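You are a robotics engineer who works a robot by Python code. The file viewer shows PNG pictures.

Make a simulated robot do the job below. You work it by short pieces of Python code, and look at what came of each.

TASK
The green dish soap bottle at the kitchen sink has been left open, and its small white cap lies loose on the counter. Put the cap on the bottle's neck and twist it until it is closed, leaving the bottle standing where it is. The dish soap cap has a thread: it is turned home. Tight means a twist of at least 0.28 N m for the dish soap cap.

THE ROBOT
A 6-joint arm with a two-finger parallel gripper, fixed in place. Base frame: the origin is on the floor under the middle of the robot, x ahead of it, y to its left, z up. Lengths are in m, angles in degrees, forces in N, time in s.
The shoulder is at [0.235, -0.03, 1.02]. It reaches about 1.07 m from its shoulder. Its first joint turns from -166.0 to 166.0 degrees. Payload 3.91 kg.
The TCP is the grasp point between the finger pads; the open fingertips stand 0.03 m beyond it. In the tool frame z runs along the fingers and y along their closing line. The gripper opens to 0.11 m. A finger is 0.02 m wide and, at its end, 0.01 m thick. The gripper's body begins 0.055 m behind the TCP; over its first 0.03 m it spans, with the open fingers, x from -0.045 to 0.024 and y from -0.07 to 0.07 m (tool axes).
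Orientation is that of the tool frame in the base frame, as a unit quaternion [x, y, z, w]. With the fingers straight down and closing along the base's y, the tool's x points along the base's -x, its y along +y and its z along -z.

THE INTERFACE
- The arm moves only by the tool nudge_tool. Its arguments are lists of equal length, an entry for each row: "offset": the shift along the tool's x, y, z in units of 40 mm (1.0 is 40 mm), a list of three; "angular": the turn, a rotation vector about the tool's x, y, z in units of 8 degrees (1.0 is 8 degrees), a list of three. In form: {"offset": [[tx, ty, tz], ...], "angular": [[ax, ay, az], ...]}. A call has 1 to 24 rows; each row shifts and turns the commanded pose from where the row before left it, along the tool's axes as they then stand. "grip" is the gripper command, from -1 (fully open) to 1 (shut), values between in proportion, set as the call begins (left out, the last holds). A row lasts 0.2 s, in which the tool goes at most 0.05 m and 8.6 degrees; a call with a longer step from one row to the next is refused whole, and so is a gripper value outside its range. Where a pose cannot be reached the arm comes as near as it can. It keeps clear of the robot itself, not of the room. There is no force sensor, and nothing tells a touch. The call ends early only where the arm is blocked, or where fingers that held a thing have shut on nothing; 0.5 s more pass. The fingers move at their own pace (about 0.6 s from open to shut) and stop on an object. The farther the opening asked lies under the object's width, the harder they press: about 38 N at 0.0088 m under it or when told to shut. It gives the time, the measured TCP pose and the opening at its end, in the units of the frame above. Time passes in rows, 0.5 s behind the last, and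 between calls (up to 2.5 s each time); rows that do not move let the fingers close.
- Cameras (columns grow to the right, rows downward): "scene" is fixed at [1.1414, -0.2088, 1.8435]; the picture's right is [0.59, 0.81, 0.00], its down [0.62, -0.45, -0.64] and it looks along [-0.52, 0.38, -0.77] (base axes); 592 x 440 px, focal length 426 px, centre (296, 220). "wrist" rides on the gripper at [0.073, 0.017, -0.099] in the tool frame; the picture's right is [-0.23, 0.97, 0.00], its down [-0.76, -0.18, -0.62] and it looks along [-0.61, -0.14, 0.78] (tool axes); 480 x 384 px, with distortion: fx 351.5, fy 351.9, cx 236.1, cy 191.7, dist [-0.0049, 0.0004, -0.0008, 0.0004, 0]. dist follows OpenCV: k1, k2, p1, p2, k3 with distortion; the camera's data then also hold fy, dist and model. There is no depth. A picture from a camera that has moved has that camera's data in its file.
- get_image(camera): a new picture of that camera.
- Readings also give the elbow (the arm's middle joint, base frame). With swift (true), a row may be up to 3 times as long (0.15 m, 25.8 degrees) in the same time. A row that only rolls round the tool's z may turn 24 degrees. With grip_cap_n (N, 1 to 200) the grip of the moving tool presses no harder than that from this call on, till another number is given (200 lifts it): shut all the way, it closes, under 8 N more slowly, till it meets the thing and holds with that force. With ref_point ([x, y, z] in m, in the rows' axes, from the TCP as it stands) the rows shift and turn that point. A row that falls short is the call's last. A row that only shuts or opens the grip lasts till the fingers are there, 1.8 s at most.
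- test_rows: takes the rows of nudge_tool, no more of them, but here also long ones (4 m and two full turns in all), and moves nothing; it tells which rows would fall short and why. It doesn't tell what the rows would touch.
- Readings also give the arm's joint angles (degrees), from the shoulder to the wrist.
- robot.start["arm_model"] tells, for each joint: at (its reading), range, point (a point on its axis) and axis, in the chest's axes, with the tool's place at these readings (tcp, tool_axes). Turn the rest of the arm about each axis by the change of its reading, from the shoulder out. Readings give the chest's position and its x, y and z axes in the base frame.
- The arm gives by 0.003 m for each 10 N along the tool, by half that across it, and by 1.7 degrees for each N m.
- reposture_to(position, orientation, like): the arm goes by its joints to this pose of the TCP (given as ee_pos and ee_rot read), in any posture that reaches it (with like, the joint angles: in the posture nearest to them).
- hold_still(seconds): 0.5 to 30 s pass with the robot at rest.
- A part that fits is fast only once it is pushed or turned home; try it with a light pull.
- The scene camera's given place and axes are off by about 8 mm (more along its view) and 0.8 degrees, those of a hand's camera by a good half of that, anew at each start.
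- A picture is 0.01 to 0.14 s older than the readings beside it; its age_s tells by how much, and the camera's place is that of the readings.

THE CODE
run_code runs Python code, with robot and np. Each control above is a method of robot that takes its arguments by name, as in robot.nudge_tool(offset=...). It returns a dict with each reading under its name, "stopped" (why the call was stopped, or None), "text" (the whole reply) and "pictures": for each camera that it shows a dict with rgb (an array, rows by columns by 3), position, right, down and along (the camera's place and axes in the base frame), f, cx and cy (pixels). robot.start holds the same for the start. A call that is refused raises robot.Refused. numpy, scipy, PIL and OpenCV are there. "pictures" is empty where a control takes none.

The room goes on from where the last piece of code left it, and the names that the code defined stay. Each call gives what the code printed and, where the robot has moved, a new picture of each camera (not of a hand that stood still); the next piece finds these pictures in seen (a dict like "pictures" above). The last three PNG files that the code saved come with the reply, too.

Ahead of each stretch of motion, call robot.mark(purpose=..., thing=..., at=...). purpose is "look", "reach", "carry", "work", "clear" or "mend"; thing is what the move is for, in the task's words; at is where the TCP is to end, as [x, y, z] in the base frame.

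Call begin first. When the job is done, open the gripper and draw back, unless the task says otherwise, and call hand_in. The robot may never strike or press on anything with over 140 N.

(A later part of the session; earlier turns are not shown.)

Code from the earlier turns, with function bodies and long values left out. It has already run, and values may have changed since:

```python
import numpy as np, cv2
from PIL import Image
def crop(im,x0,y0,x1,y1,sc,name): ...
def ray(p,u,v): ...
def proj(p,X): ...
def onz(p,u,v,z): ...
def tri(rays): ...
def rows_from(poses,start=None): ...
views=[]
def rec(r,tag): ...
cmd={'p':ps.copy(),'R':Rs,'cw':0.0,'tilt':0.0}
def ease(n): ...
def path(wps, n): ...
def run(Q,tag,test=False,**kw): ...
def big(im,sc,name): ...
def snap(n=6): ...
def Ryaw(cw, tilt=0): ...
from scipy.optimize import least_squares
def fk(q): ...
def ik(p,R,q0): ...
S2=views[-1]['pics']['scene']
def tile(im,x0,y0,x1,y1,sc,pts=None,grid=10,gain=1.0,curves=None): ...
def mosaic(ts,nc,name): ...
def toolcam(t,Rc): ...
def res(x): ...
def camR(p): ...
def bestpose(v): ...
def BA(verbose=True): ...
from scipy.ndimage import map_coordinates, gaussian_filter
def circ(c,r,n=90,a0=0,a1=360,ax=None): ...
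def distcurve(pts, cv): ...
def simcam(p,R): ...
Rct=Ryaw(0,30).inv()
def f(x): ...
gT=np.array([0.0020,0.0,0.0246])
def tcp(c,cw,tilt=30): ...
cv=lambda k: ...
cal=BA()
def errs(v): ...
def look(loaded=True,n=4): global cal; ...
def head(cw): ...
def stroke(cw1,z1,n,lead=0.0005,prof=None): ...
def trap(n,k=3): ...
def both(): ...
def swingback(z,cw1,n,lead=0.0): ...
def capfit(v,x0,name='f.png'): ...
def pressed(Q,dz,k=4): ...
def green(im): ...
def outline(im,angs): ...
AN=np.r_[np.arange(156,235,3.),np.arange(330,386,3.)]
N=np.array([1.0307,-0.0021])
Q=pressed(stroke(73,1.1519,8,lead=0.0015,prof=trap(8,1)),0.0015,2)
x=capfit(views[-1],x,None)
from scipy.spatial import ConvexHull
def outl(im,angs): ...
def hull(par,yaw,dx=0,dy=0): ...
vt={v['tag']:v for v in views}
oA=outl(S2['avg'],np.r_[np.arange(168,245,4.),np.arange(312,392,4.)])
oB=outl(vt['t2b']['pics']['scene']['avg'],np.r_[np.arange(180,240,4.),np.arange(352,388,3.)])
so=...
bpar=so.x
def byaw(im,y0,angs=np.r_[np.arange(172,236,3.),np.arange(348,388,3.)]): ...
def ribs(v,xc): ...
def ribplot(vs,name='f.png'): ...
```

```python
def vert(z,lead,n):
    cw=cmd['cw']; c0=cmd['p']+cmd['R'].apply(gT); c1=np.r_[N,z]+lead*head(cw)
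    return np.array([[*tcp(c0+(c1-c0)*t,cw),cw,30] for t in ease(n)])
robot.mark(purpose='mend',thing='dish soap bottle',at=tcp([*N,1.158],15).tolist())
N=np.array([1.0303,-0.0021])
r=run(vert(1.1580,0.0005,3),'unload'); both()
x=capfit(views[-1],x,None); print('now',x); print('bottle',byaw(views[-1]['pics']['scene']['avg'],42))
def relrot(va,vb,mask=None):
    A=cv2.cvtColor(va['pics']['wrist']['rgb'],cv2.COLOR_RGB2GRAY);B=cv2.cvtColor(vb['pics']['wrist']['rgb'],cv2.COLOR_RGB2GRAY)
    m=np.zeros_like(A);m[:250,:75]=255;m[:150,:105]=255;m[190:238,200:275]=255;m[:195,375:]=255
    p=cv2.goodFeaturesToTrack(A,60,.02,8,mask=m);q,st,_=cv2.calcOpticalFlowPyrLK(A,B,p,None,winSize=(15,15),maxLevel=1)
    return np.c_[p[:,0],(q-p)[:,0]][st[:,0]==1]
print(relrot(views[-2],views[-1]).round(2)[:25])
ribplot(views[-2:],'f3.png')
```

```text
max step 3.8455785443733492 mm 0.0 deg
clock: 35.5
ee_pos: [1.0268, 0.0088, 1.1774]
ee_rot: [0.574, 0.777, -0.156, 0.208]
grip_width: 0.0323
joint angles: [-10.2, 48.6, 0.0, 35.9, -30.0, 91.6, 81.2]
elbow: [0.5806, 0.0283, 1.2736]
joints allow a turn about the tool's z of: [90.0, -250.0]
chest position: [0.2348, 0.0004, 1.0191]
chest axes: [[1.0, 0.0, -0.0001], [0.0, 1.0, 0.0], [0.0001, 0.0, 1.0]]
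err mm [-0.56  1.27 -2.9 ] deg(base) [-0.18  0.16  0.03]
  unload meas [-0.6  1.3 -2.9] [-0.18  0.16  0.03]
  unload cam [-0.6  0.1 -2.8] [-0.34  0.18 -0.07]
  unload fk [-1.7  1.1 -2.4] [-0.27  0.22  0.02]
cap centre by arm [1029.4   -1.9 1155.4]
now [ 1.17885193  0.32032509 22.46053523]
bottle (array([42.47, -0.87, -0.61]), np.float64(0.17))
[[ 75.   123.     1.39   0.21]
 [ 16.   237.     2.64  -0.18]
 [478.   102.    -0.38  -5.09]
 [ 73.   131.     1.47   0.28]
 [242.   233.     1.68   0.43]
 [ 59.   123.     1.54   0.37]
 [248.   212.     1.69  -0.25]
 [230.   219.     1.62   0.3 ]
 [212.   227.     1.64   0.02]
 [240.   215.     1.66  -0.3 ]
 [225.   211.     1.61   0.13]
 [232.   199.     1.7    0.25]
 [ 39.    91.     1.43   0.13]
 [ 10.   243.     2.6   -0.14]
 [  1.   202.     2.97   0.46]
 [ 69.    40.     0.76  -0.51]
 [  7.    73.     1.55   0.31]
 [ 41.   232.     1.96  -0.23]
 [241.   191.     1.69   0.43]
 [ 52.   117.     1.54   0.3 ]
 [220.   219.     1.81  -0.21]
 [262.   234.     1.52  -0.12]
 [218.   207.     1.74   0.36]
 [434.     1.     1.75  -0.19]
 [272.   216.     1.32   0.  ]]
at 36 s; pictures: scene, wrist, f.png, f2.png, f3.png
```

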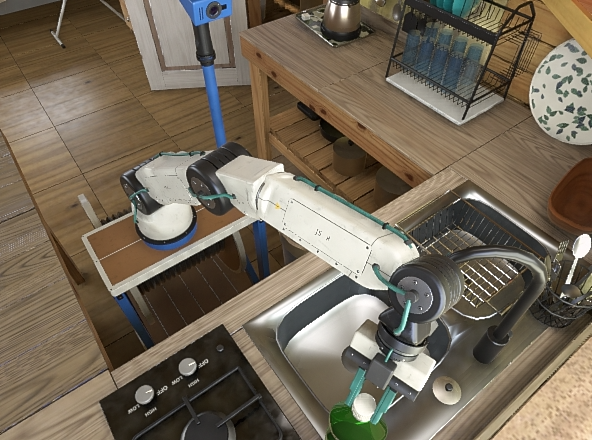

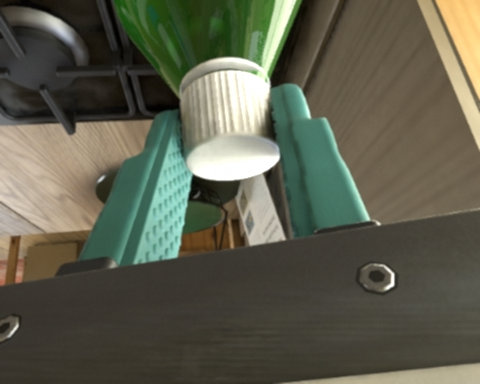

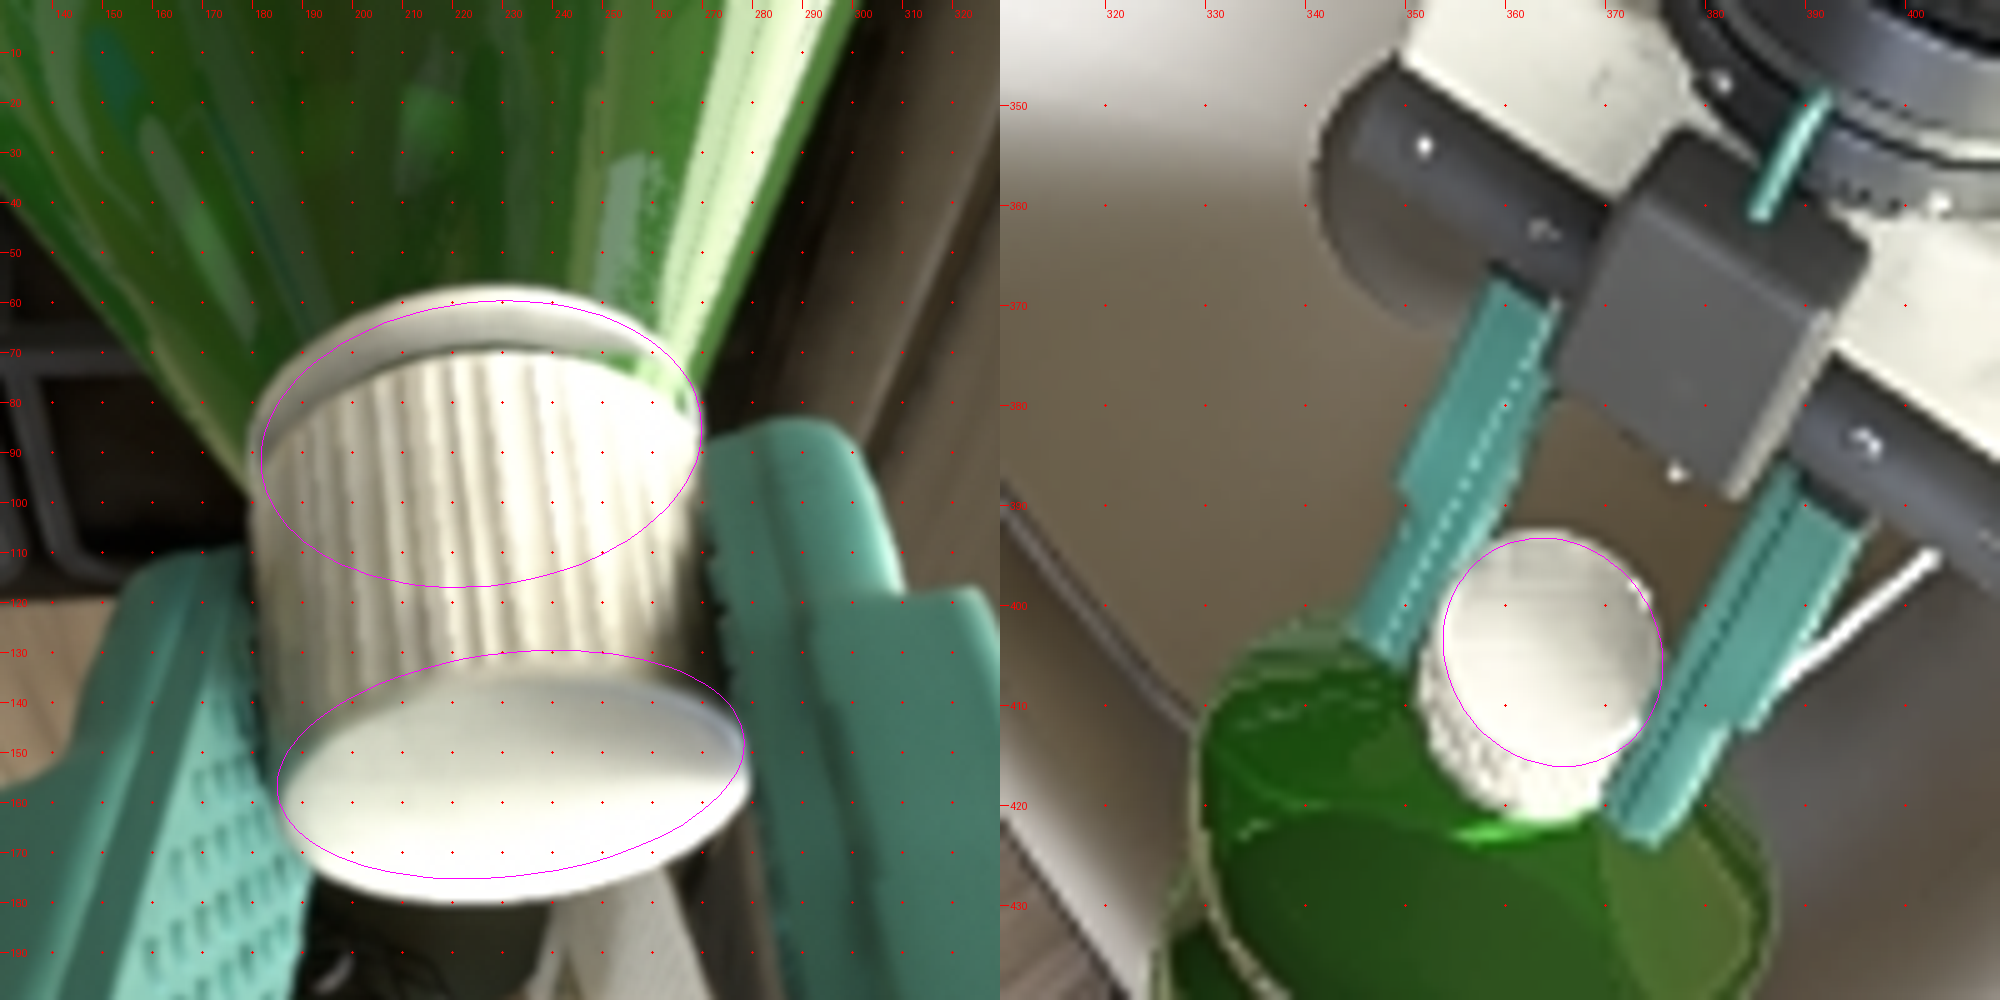

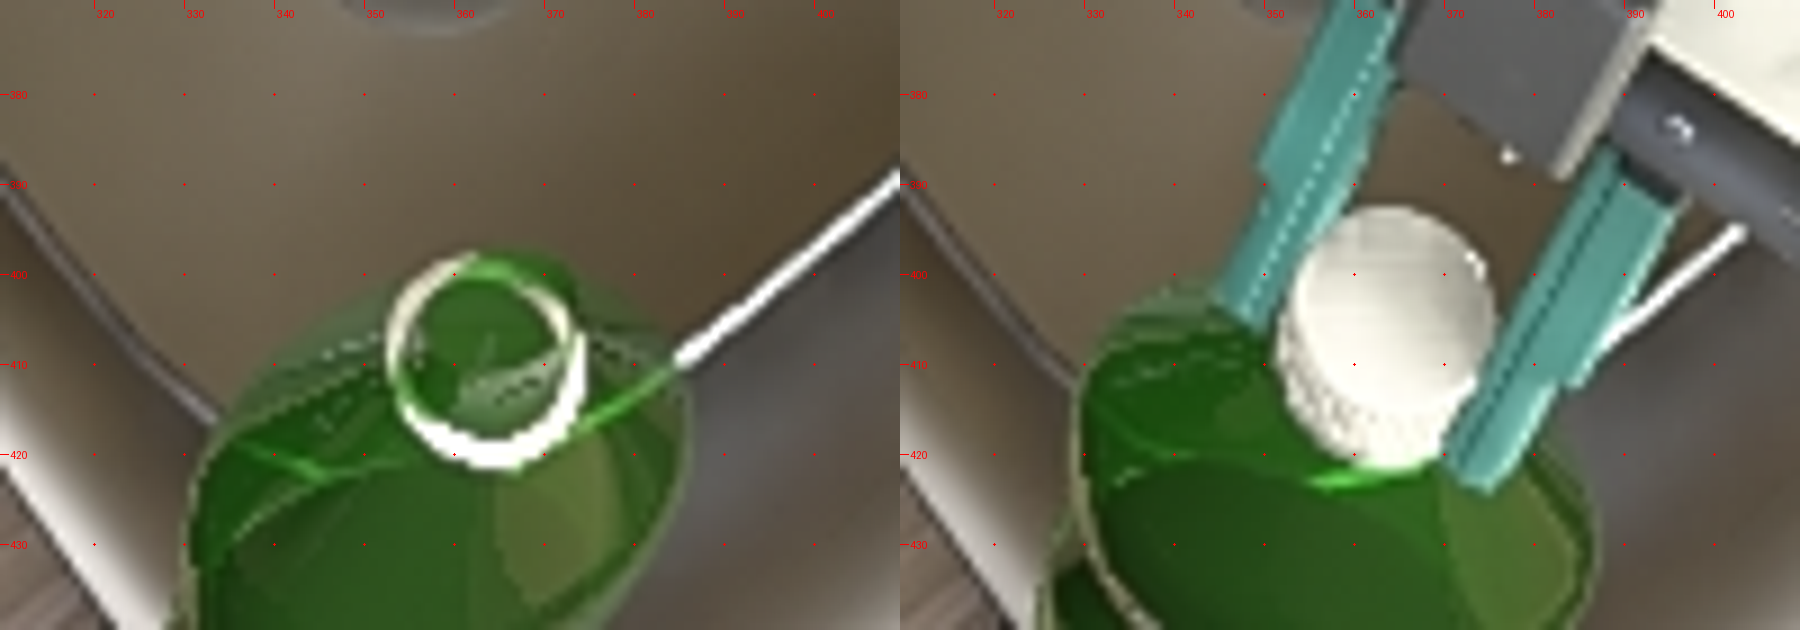

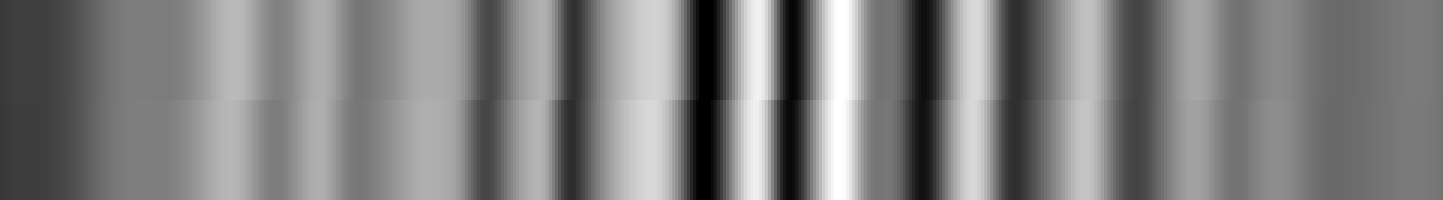

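```python
N=np.array([1.0306,-0.0019])
r=run(stroke(14,1.1587,9,lead=0.0005,prof=trap(9,1)),'turnback'); both()
x=capfit(views[-1],x,None); print('now',x); print('bottle',byaw(views[-1]['pics']['scene']['avg'],-15))
```

```text
max step 1.2979847974104697 mm 7.375000000000006 deg
clock: 38.4
ee_pos: [1.0204, 0.003, 1.1792]
ee_rot: [0.118, 0.959, -0.033, 0.257]
grip_width: 0.0323
joint angles: [-4.9, 31.1, 0.0, 65.7, -11.7, 55.2, 23.3]
elbow: [0.4924, -0.0086, 1.3697]
joints allow a turn about the tool's z of: [150.0, -190.0]
chest position: [0.2349, 0.0004, 1.0191]
chest axes: [[1.0, 0.0, -0.0003], [0.0, 1.0, 0.0], [0.0003, 0.0, 1.0]]
err mm [-0.43  2.46 -1.8 ] deg(base) [-0.15  0.01 -0.07]
  turnback meas [-0.4  2.5 -1.8] [-0.15  0.01 -0.07]
  turnback cam [-0.3  2.1 -1.5] [-0.26  0.01 -0.22]
  turnback fk [-0.1  3.1 -2.2] [-0.22  0.04 -0.16]
cap centre by arm [1030.8    0.4 1156.9]
now [ 1.21616449  0.25967782 22.42249215]
bottle (array([-16.67,   1.04,   1.21]), np.float64(0.13))
at 39 s; pictures: scene, wrist, f.png, f2.png
```

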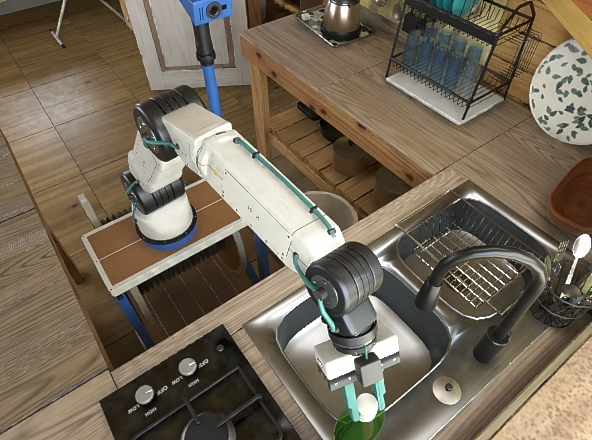

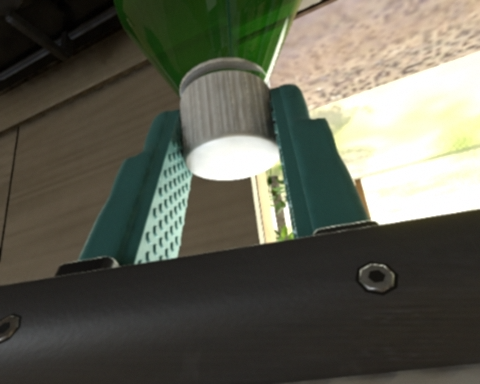

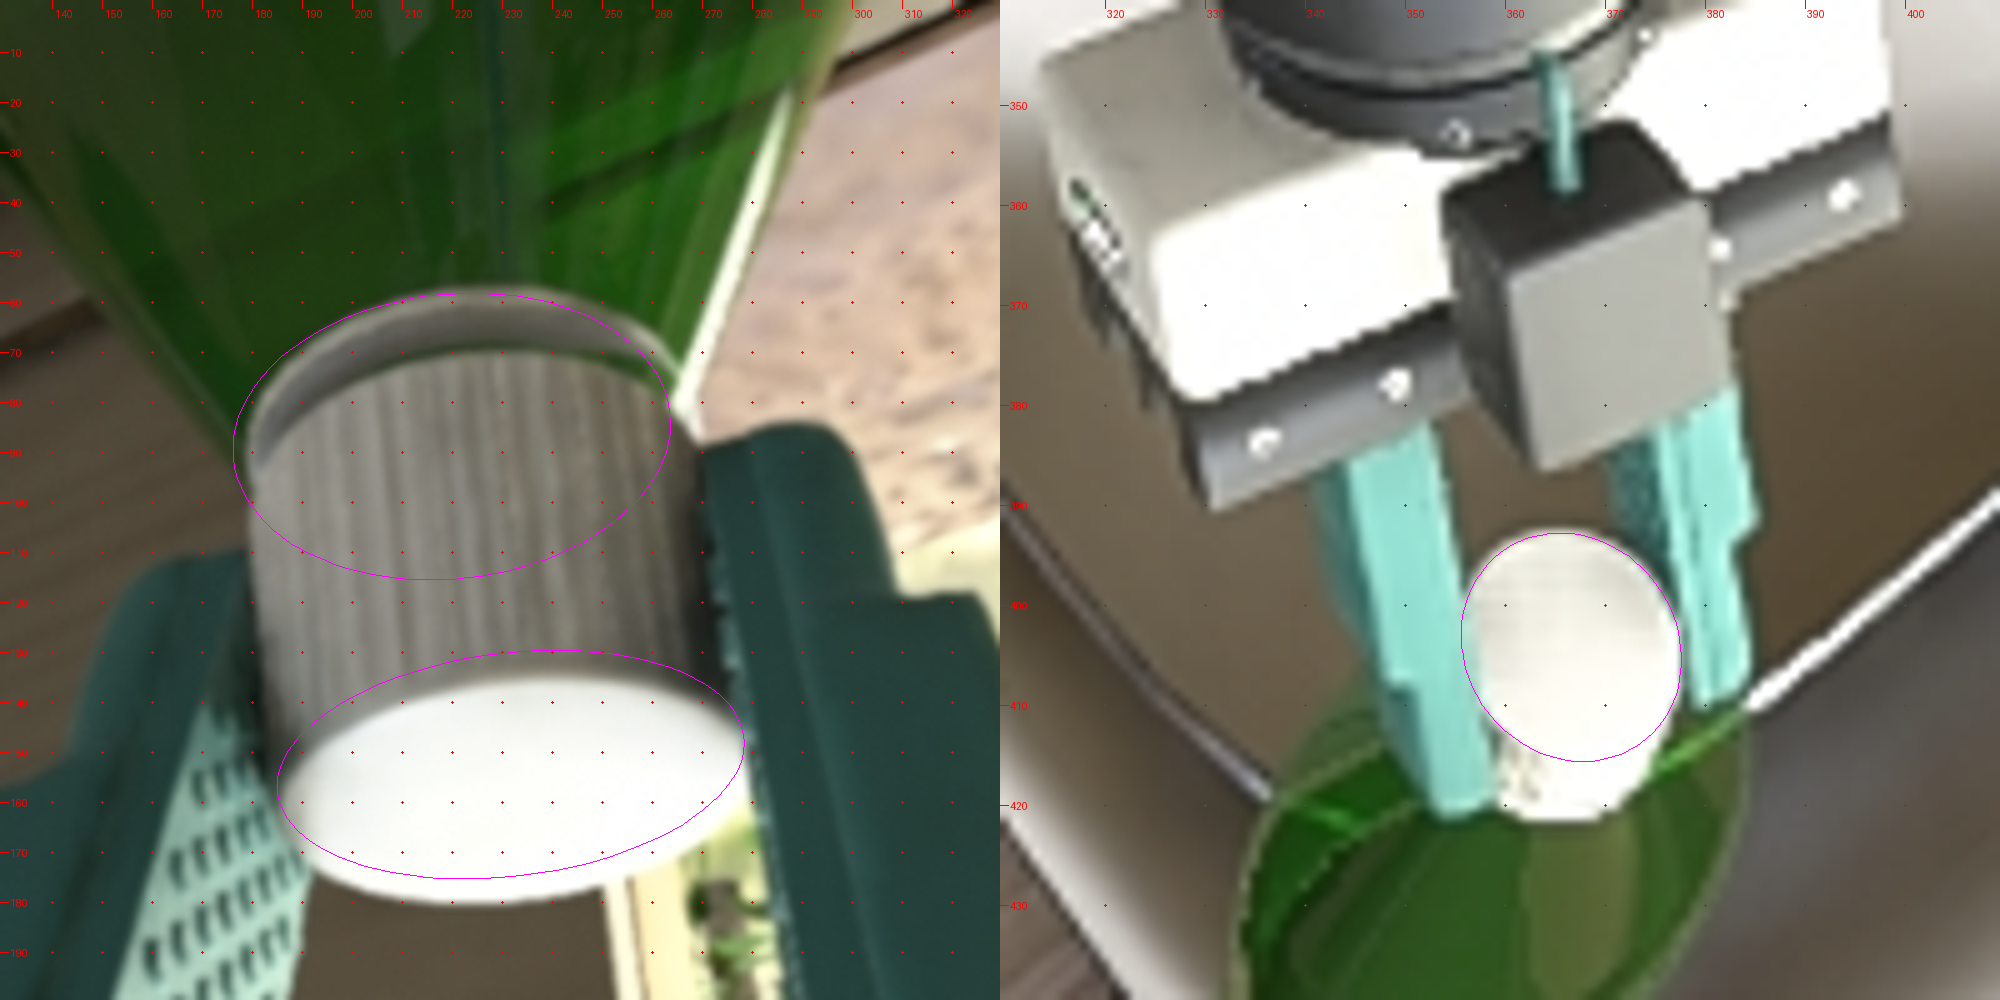

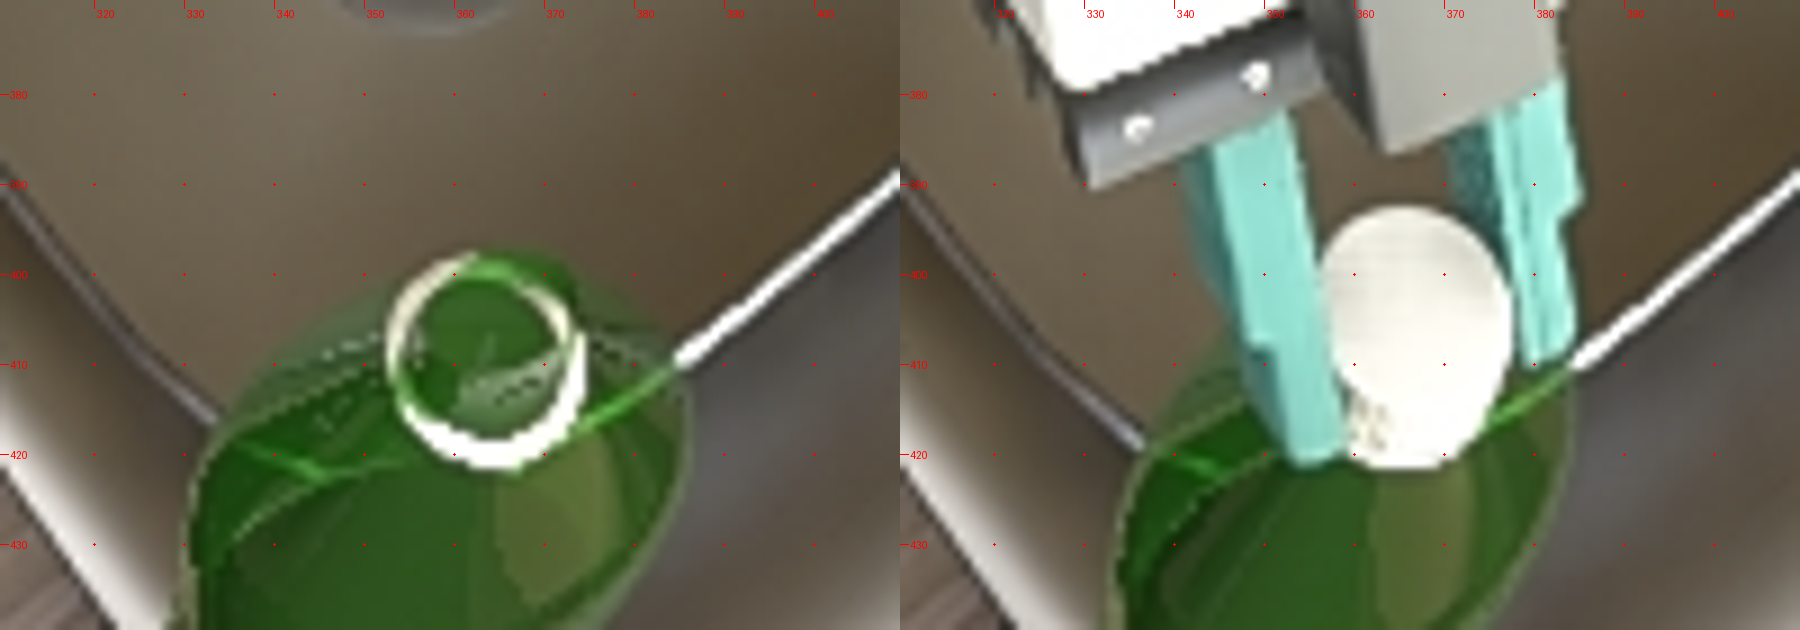

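```python
robot.mark(purpose='work',thing='dish soap cap',at=tcp([*N,1.155],45).tolist())
N=np.array([1.0306,-0.0023])
r=run(vert(1.1440,0.0040,5),'press'); both()
x=capfit(views[-1],x,None); print('now',x); print('bottle',byaw(views[-1]['pics']['scene']['avg'],-15))
```

```text
max step 4.678086419863311 mm 0.0 deg
clock: 39.9
ee_pos: [1.0201, 0.0028, 1.1784]
ee_rot: [0.118, 0.958, -0.033, 0.259]
grip_width: 0.0323
joint angles: [-4.8, 31.0, 0.0, 66.2, -11.7, 54.5, 23.3]
elbow: [0.492, -0.0107, 1.3655]
joints allow a turn about the tool's z of: [150.0, -190.0]
chest position: [0.2349, 0.0001, 1.0195]
chest axes: [[1.0, 0.0002, 0.0006], [-0.0002, 1.0, -0.0001], [-0.0006, 0.0001, 1.0]]
err mm [-4.13  3.51 12.1 ] deg(base) [-0.18 -0.23 -0.08]
  press meas [-4.1  3.5 12.1] [-0.18 -0.23 -0.08]
  press cam [-3.5  2.3 11.2] [-0.14 -0.41 -0.21]
  press fk [-3.2  3.2 10.5] [-0.18 -0.24 -0.12]
cap centre by arm [1031.    -0.3 1155.3]
now [ 1.21458999  0.26389978 22.42516365]
bottle (array([-16.87,   0.85,   0.39]), np.float64(0.15))
at 40 s; pictures: scene, wrist, f.png, f2.png
```

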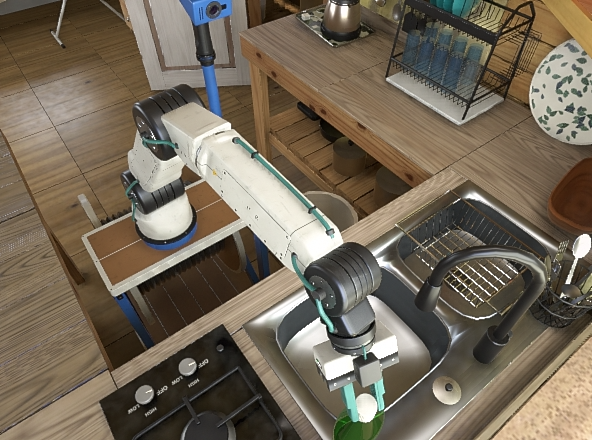

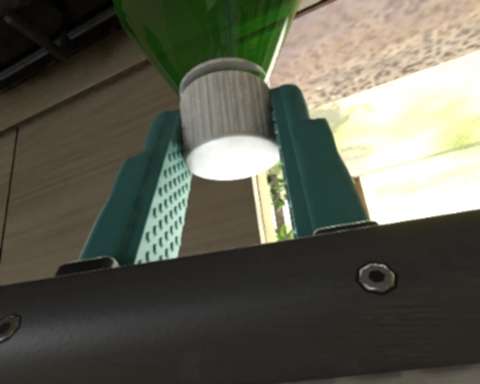

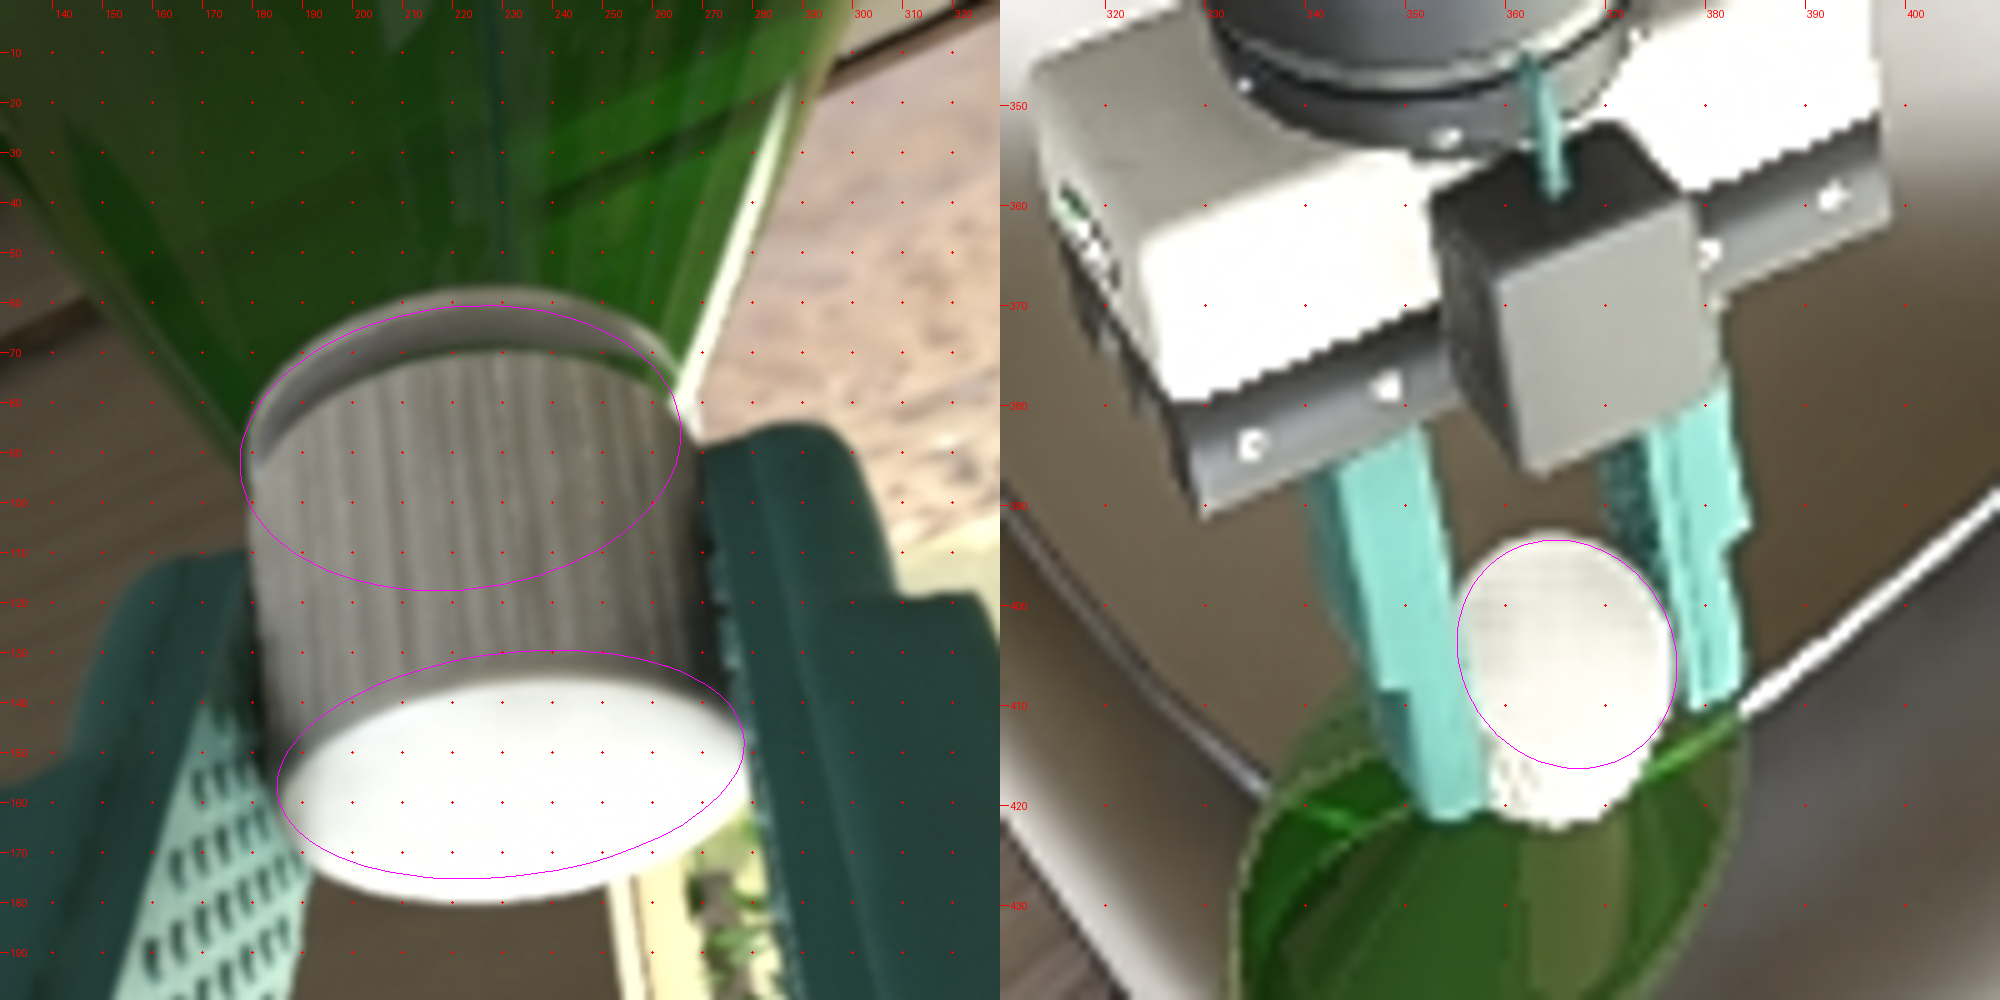

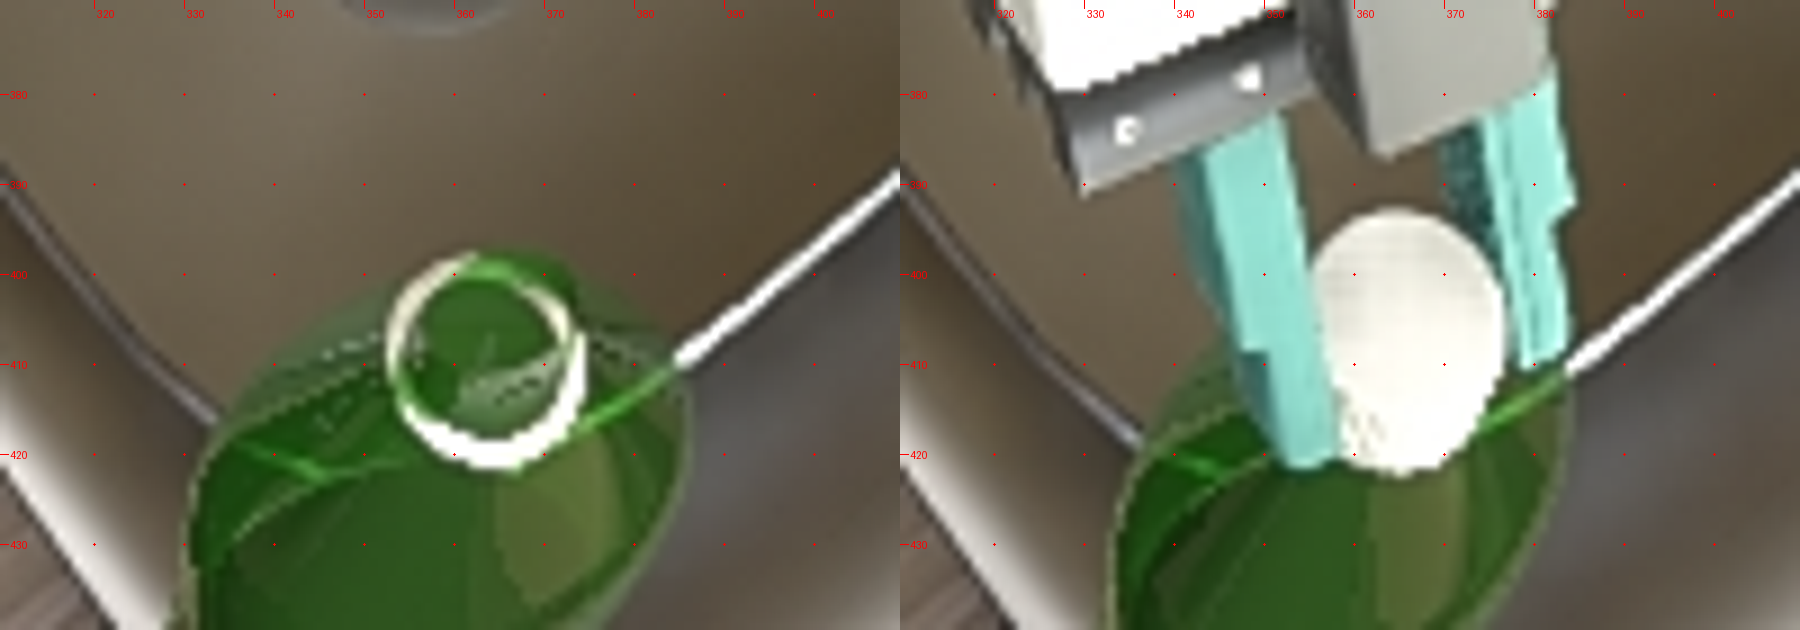

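```python
N=np.array([1.0306,-0.0020])
r=run(stroke(38,1.1438,5,lead=0.0040,prof=trap(5,1)),'t3a'); both()
x=capfit(views[-1],x,None); print('now',x); print('bottle',byaw(views[-1]['pics']['scene']['avg'],-5))
ribplot(views[-3:],'f3.png')
```

```text
max step 0.7458222599205635 mm 6.000000000000006 deg
clock: 41.4
ee_pos: [1.0223, 0.0031, 1.1774]
ee_rot: [0.311, 0.913, -0.086, 0.249]
grip_width: 0.0323
joint angles: [-7.8, 35.1, 0.0, 59.5, -23.7, 65.0, 51.7]
elbow: [0.5149, 0.0069, 1.3468]
joints allow a turn about the tool's z of: [120.0, -220.0]
chest position: [0.2348, -0.0002, 1.0195]
chest axes: [[1.0, -0.0002, 0.0006], [0.0002, 1.0, 0.0001], [-0.0006, -0.0001, 1.0]]
err mm [-3.12  1.06 11.3 ] deg(base) [-0.44 -0.36  0.35]
  t3a meas [-3.1  1.1 11.3] [-0.44 -0.36  0.35]
  t3a cam [-3.  -0.1 11.6] [-0.47 -0.42  0.19]
  t3a fk [-2.2  1.1 11.5] [-0.46 -0.36  0.29]
cap centre by arm [1031.2   -3.9 1155.4]
now [ 1.18585669  0.2407934  22.49313961]
bottle (array([ 7.03,  0.54, -2.93]), np.float64(0.12))
at 41 s; pictures: scene, wrist, f.png, f2.png, f3.png
```

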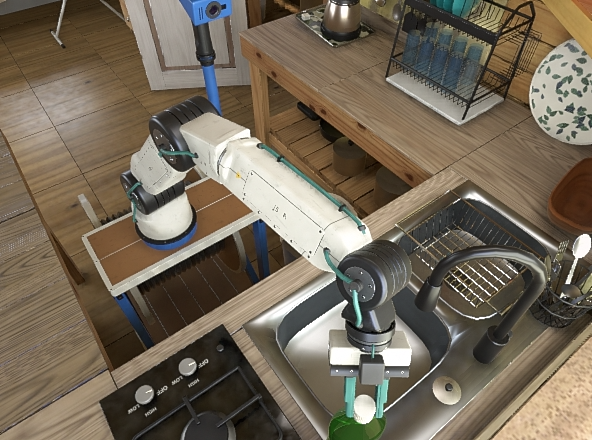

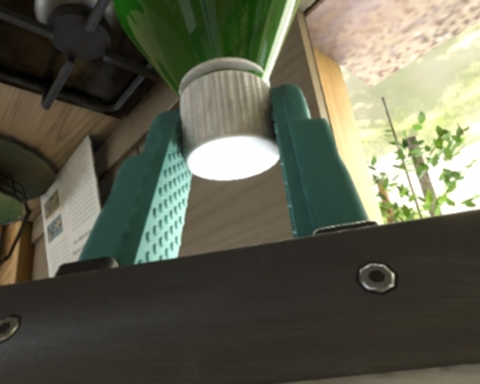

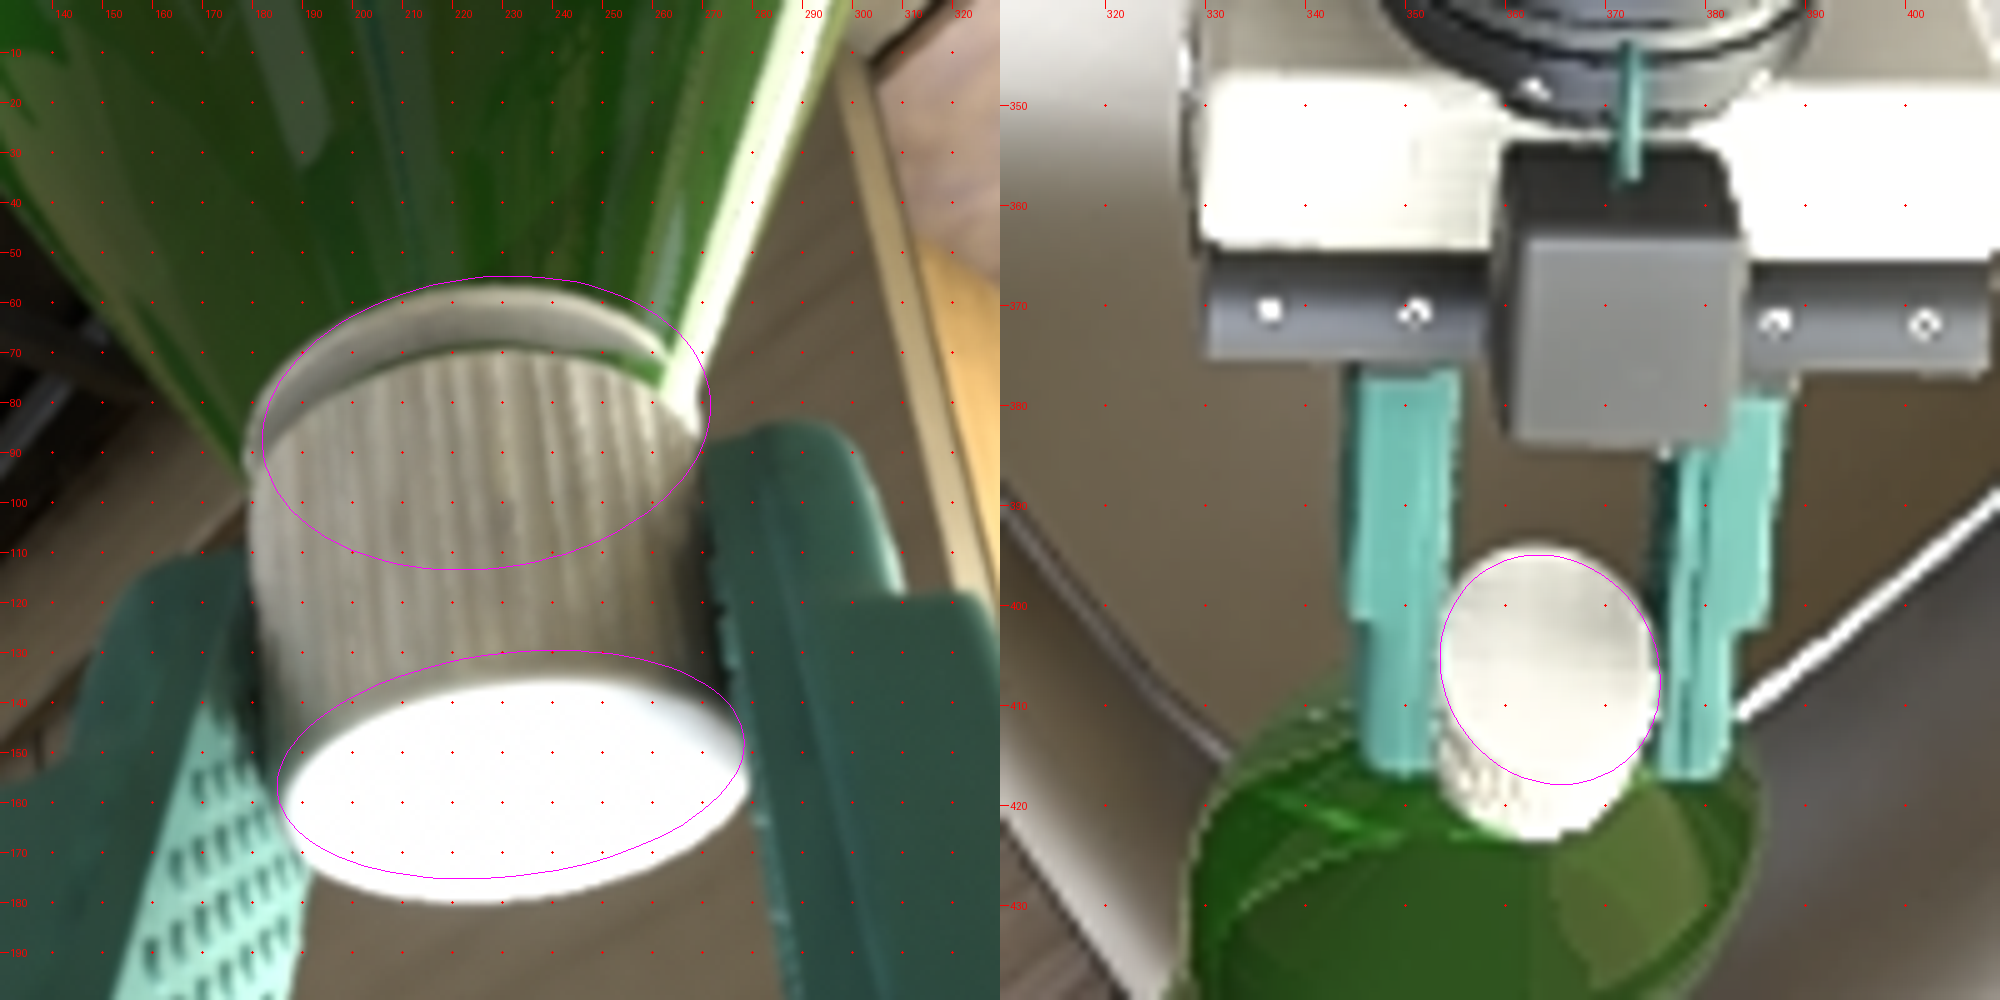

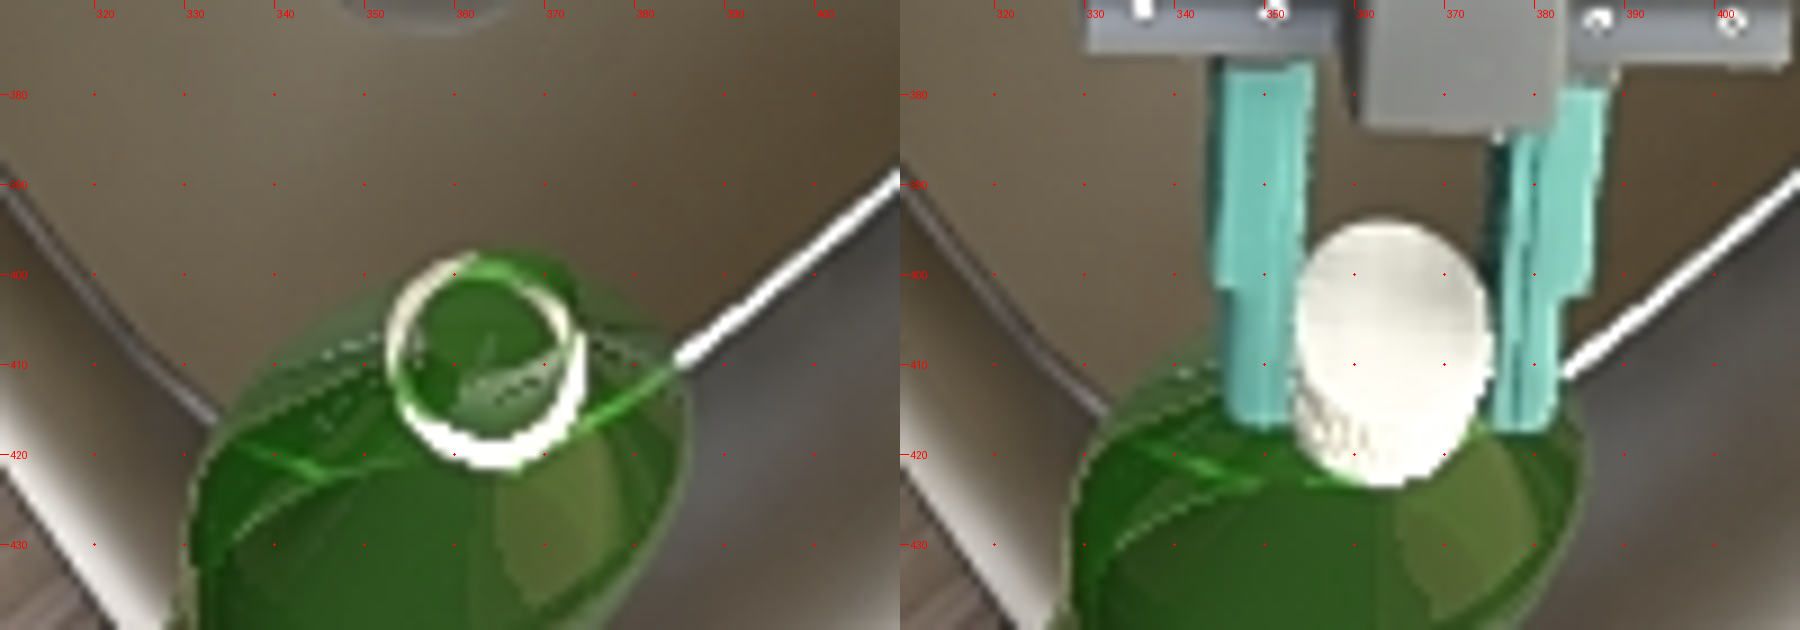

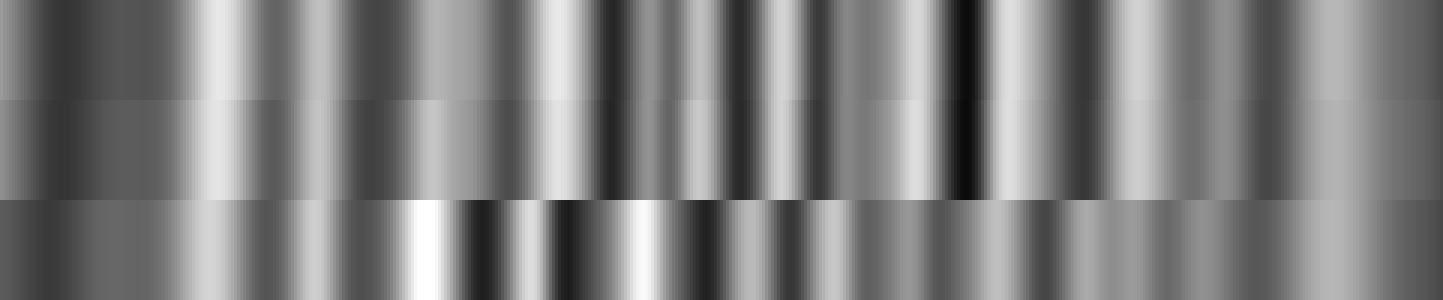

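```python
vt={v['tag']:v for v in views}
def widths(v,rows=(5,15,25,35,45)):
    im=v['pics']['wrist']['avg']; G=gaussian_filter((im[...,1]-im[...,0])/(im[...,1]+im[...,0]+5),.6); out=[]
    for r0 in rows:
        g=G[r0]; gl=np.gradient(g)
        i=np.where(g[90:200]>0.12)[0][0]+90; j=np.where(g[250:330]>0.05)[0][-1]+250
        def sub(k,sg):
            w=np.clip(sg*gl[k-4:k+5],0,None)**2; return (w*np.arange(k-4,k+5)).sum()/w.sum()
        out.append((round(sub(i,1),1),round(sub(j,-1),1)))
    return np.array(out)
for k in ('t2a','t2b','unload','turnback','press','t3a'):
    w=widths(vt[k]); print(k,w[:,0],w[:,1],(w[:,1]-w[:,0]).round(1))
mosaic([tile(vt[k]['pics']['wrist']['rgb'],100,0,320,100,4) for k in ('t2a','t2b','unload','turnback','press','t3a')],2,'f.png')
mosaic([tile(vt[k]['pics']['wrist']['rgb'],215,48,275,92,10) for k in ('t2a','t2b','unload','turnback','press','t3a')],3,'f2.png')
for k in ('down2','t1a','t1b','shut2','t2a','t2b','unload','turnback','press','t3a'):
    im=vt[k]['pics']['wrist']['avg'][44:78,226:233,0].mean(1); g=np.gradient(im)
    from scipy.signal import find_peaks
    pk=find_peaks(g,height=g.max()*.35)[0]
    print(k,[round(44+i+0.5*(g[i-1]-g[i+1])/(g[i-1]-2*g[i]+g[i+1]),2) for i in pk])
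```

```text
t2a [107.5 113.  120.6 128.  144.9] [302.1 291.5 287.7 283.5 279.5] [194.6 178.5 167.1 155.5 134.6]
t2b [115.  118.5 122.4 128.  136.7] [301.8 298.1 294.  289.9 286. ] [186.8 179.6 171.6 161.9 149.3]
unload [114.7 118.  122.3 128.2 136.7] [302.1 298.1 294.  290.2 285.7] [187.4 180.1 171.7 162.  149. ]
turnback [113.4 117.2 121.6 130.7 149.2] [294.3 289.9 285.8 278.9 275.6] [180.9 172.7 164.2 148.2 126.4]
press [113.1 116.7 121.2 129.9 148.7] [294.2 289.7 282.7 278.9 275.4] [181.1 173.  161.5 149.  126.7]
t3a [114.3 116.7 120.7 126.6 134.1] [284.2 281.1 277.8 274.7 271.5] [169.9 164.4 157.1 148.1 137.4]
down2 [np.float64(48.13), np.float64(66.62)]
t1a [np.float64(48.6), np.float64(66.76)]
t1b [np.float64(50.78), np.float64(66.01)]
shut2 [np.float64(55.32), np.float64(70.73)]
t2a [np.float64(56.86), np.float64(70.15)]
t2b [np.float64(56.8), np.float64(70.09)]
unload [np.float64(56.8), np.float64(70.04)]
turnback [np.float64(56.95), np.float64(70.04)]
press [np.float64(56.96), np.float64(70.02)]
t3a [np.float64(56.75), np.float64(69.78)]
at 41 s; pictures: f.png, f2.png
```

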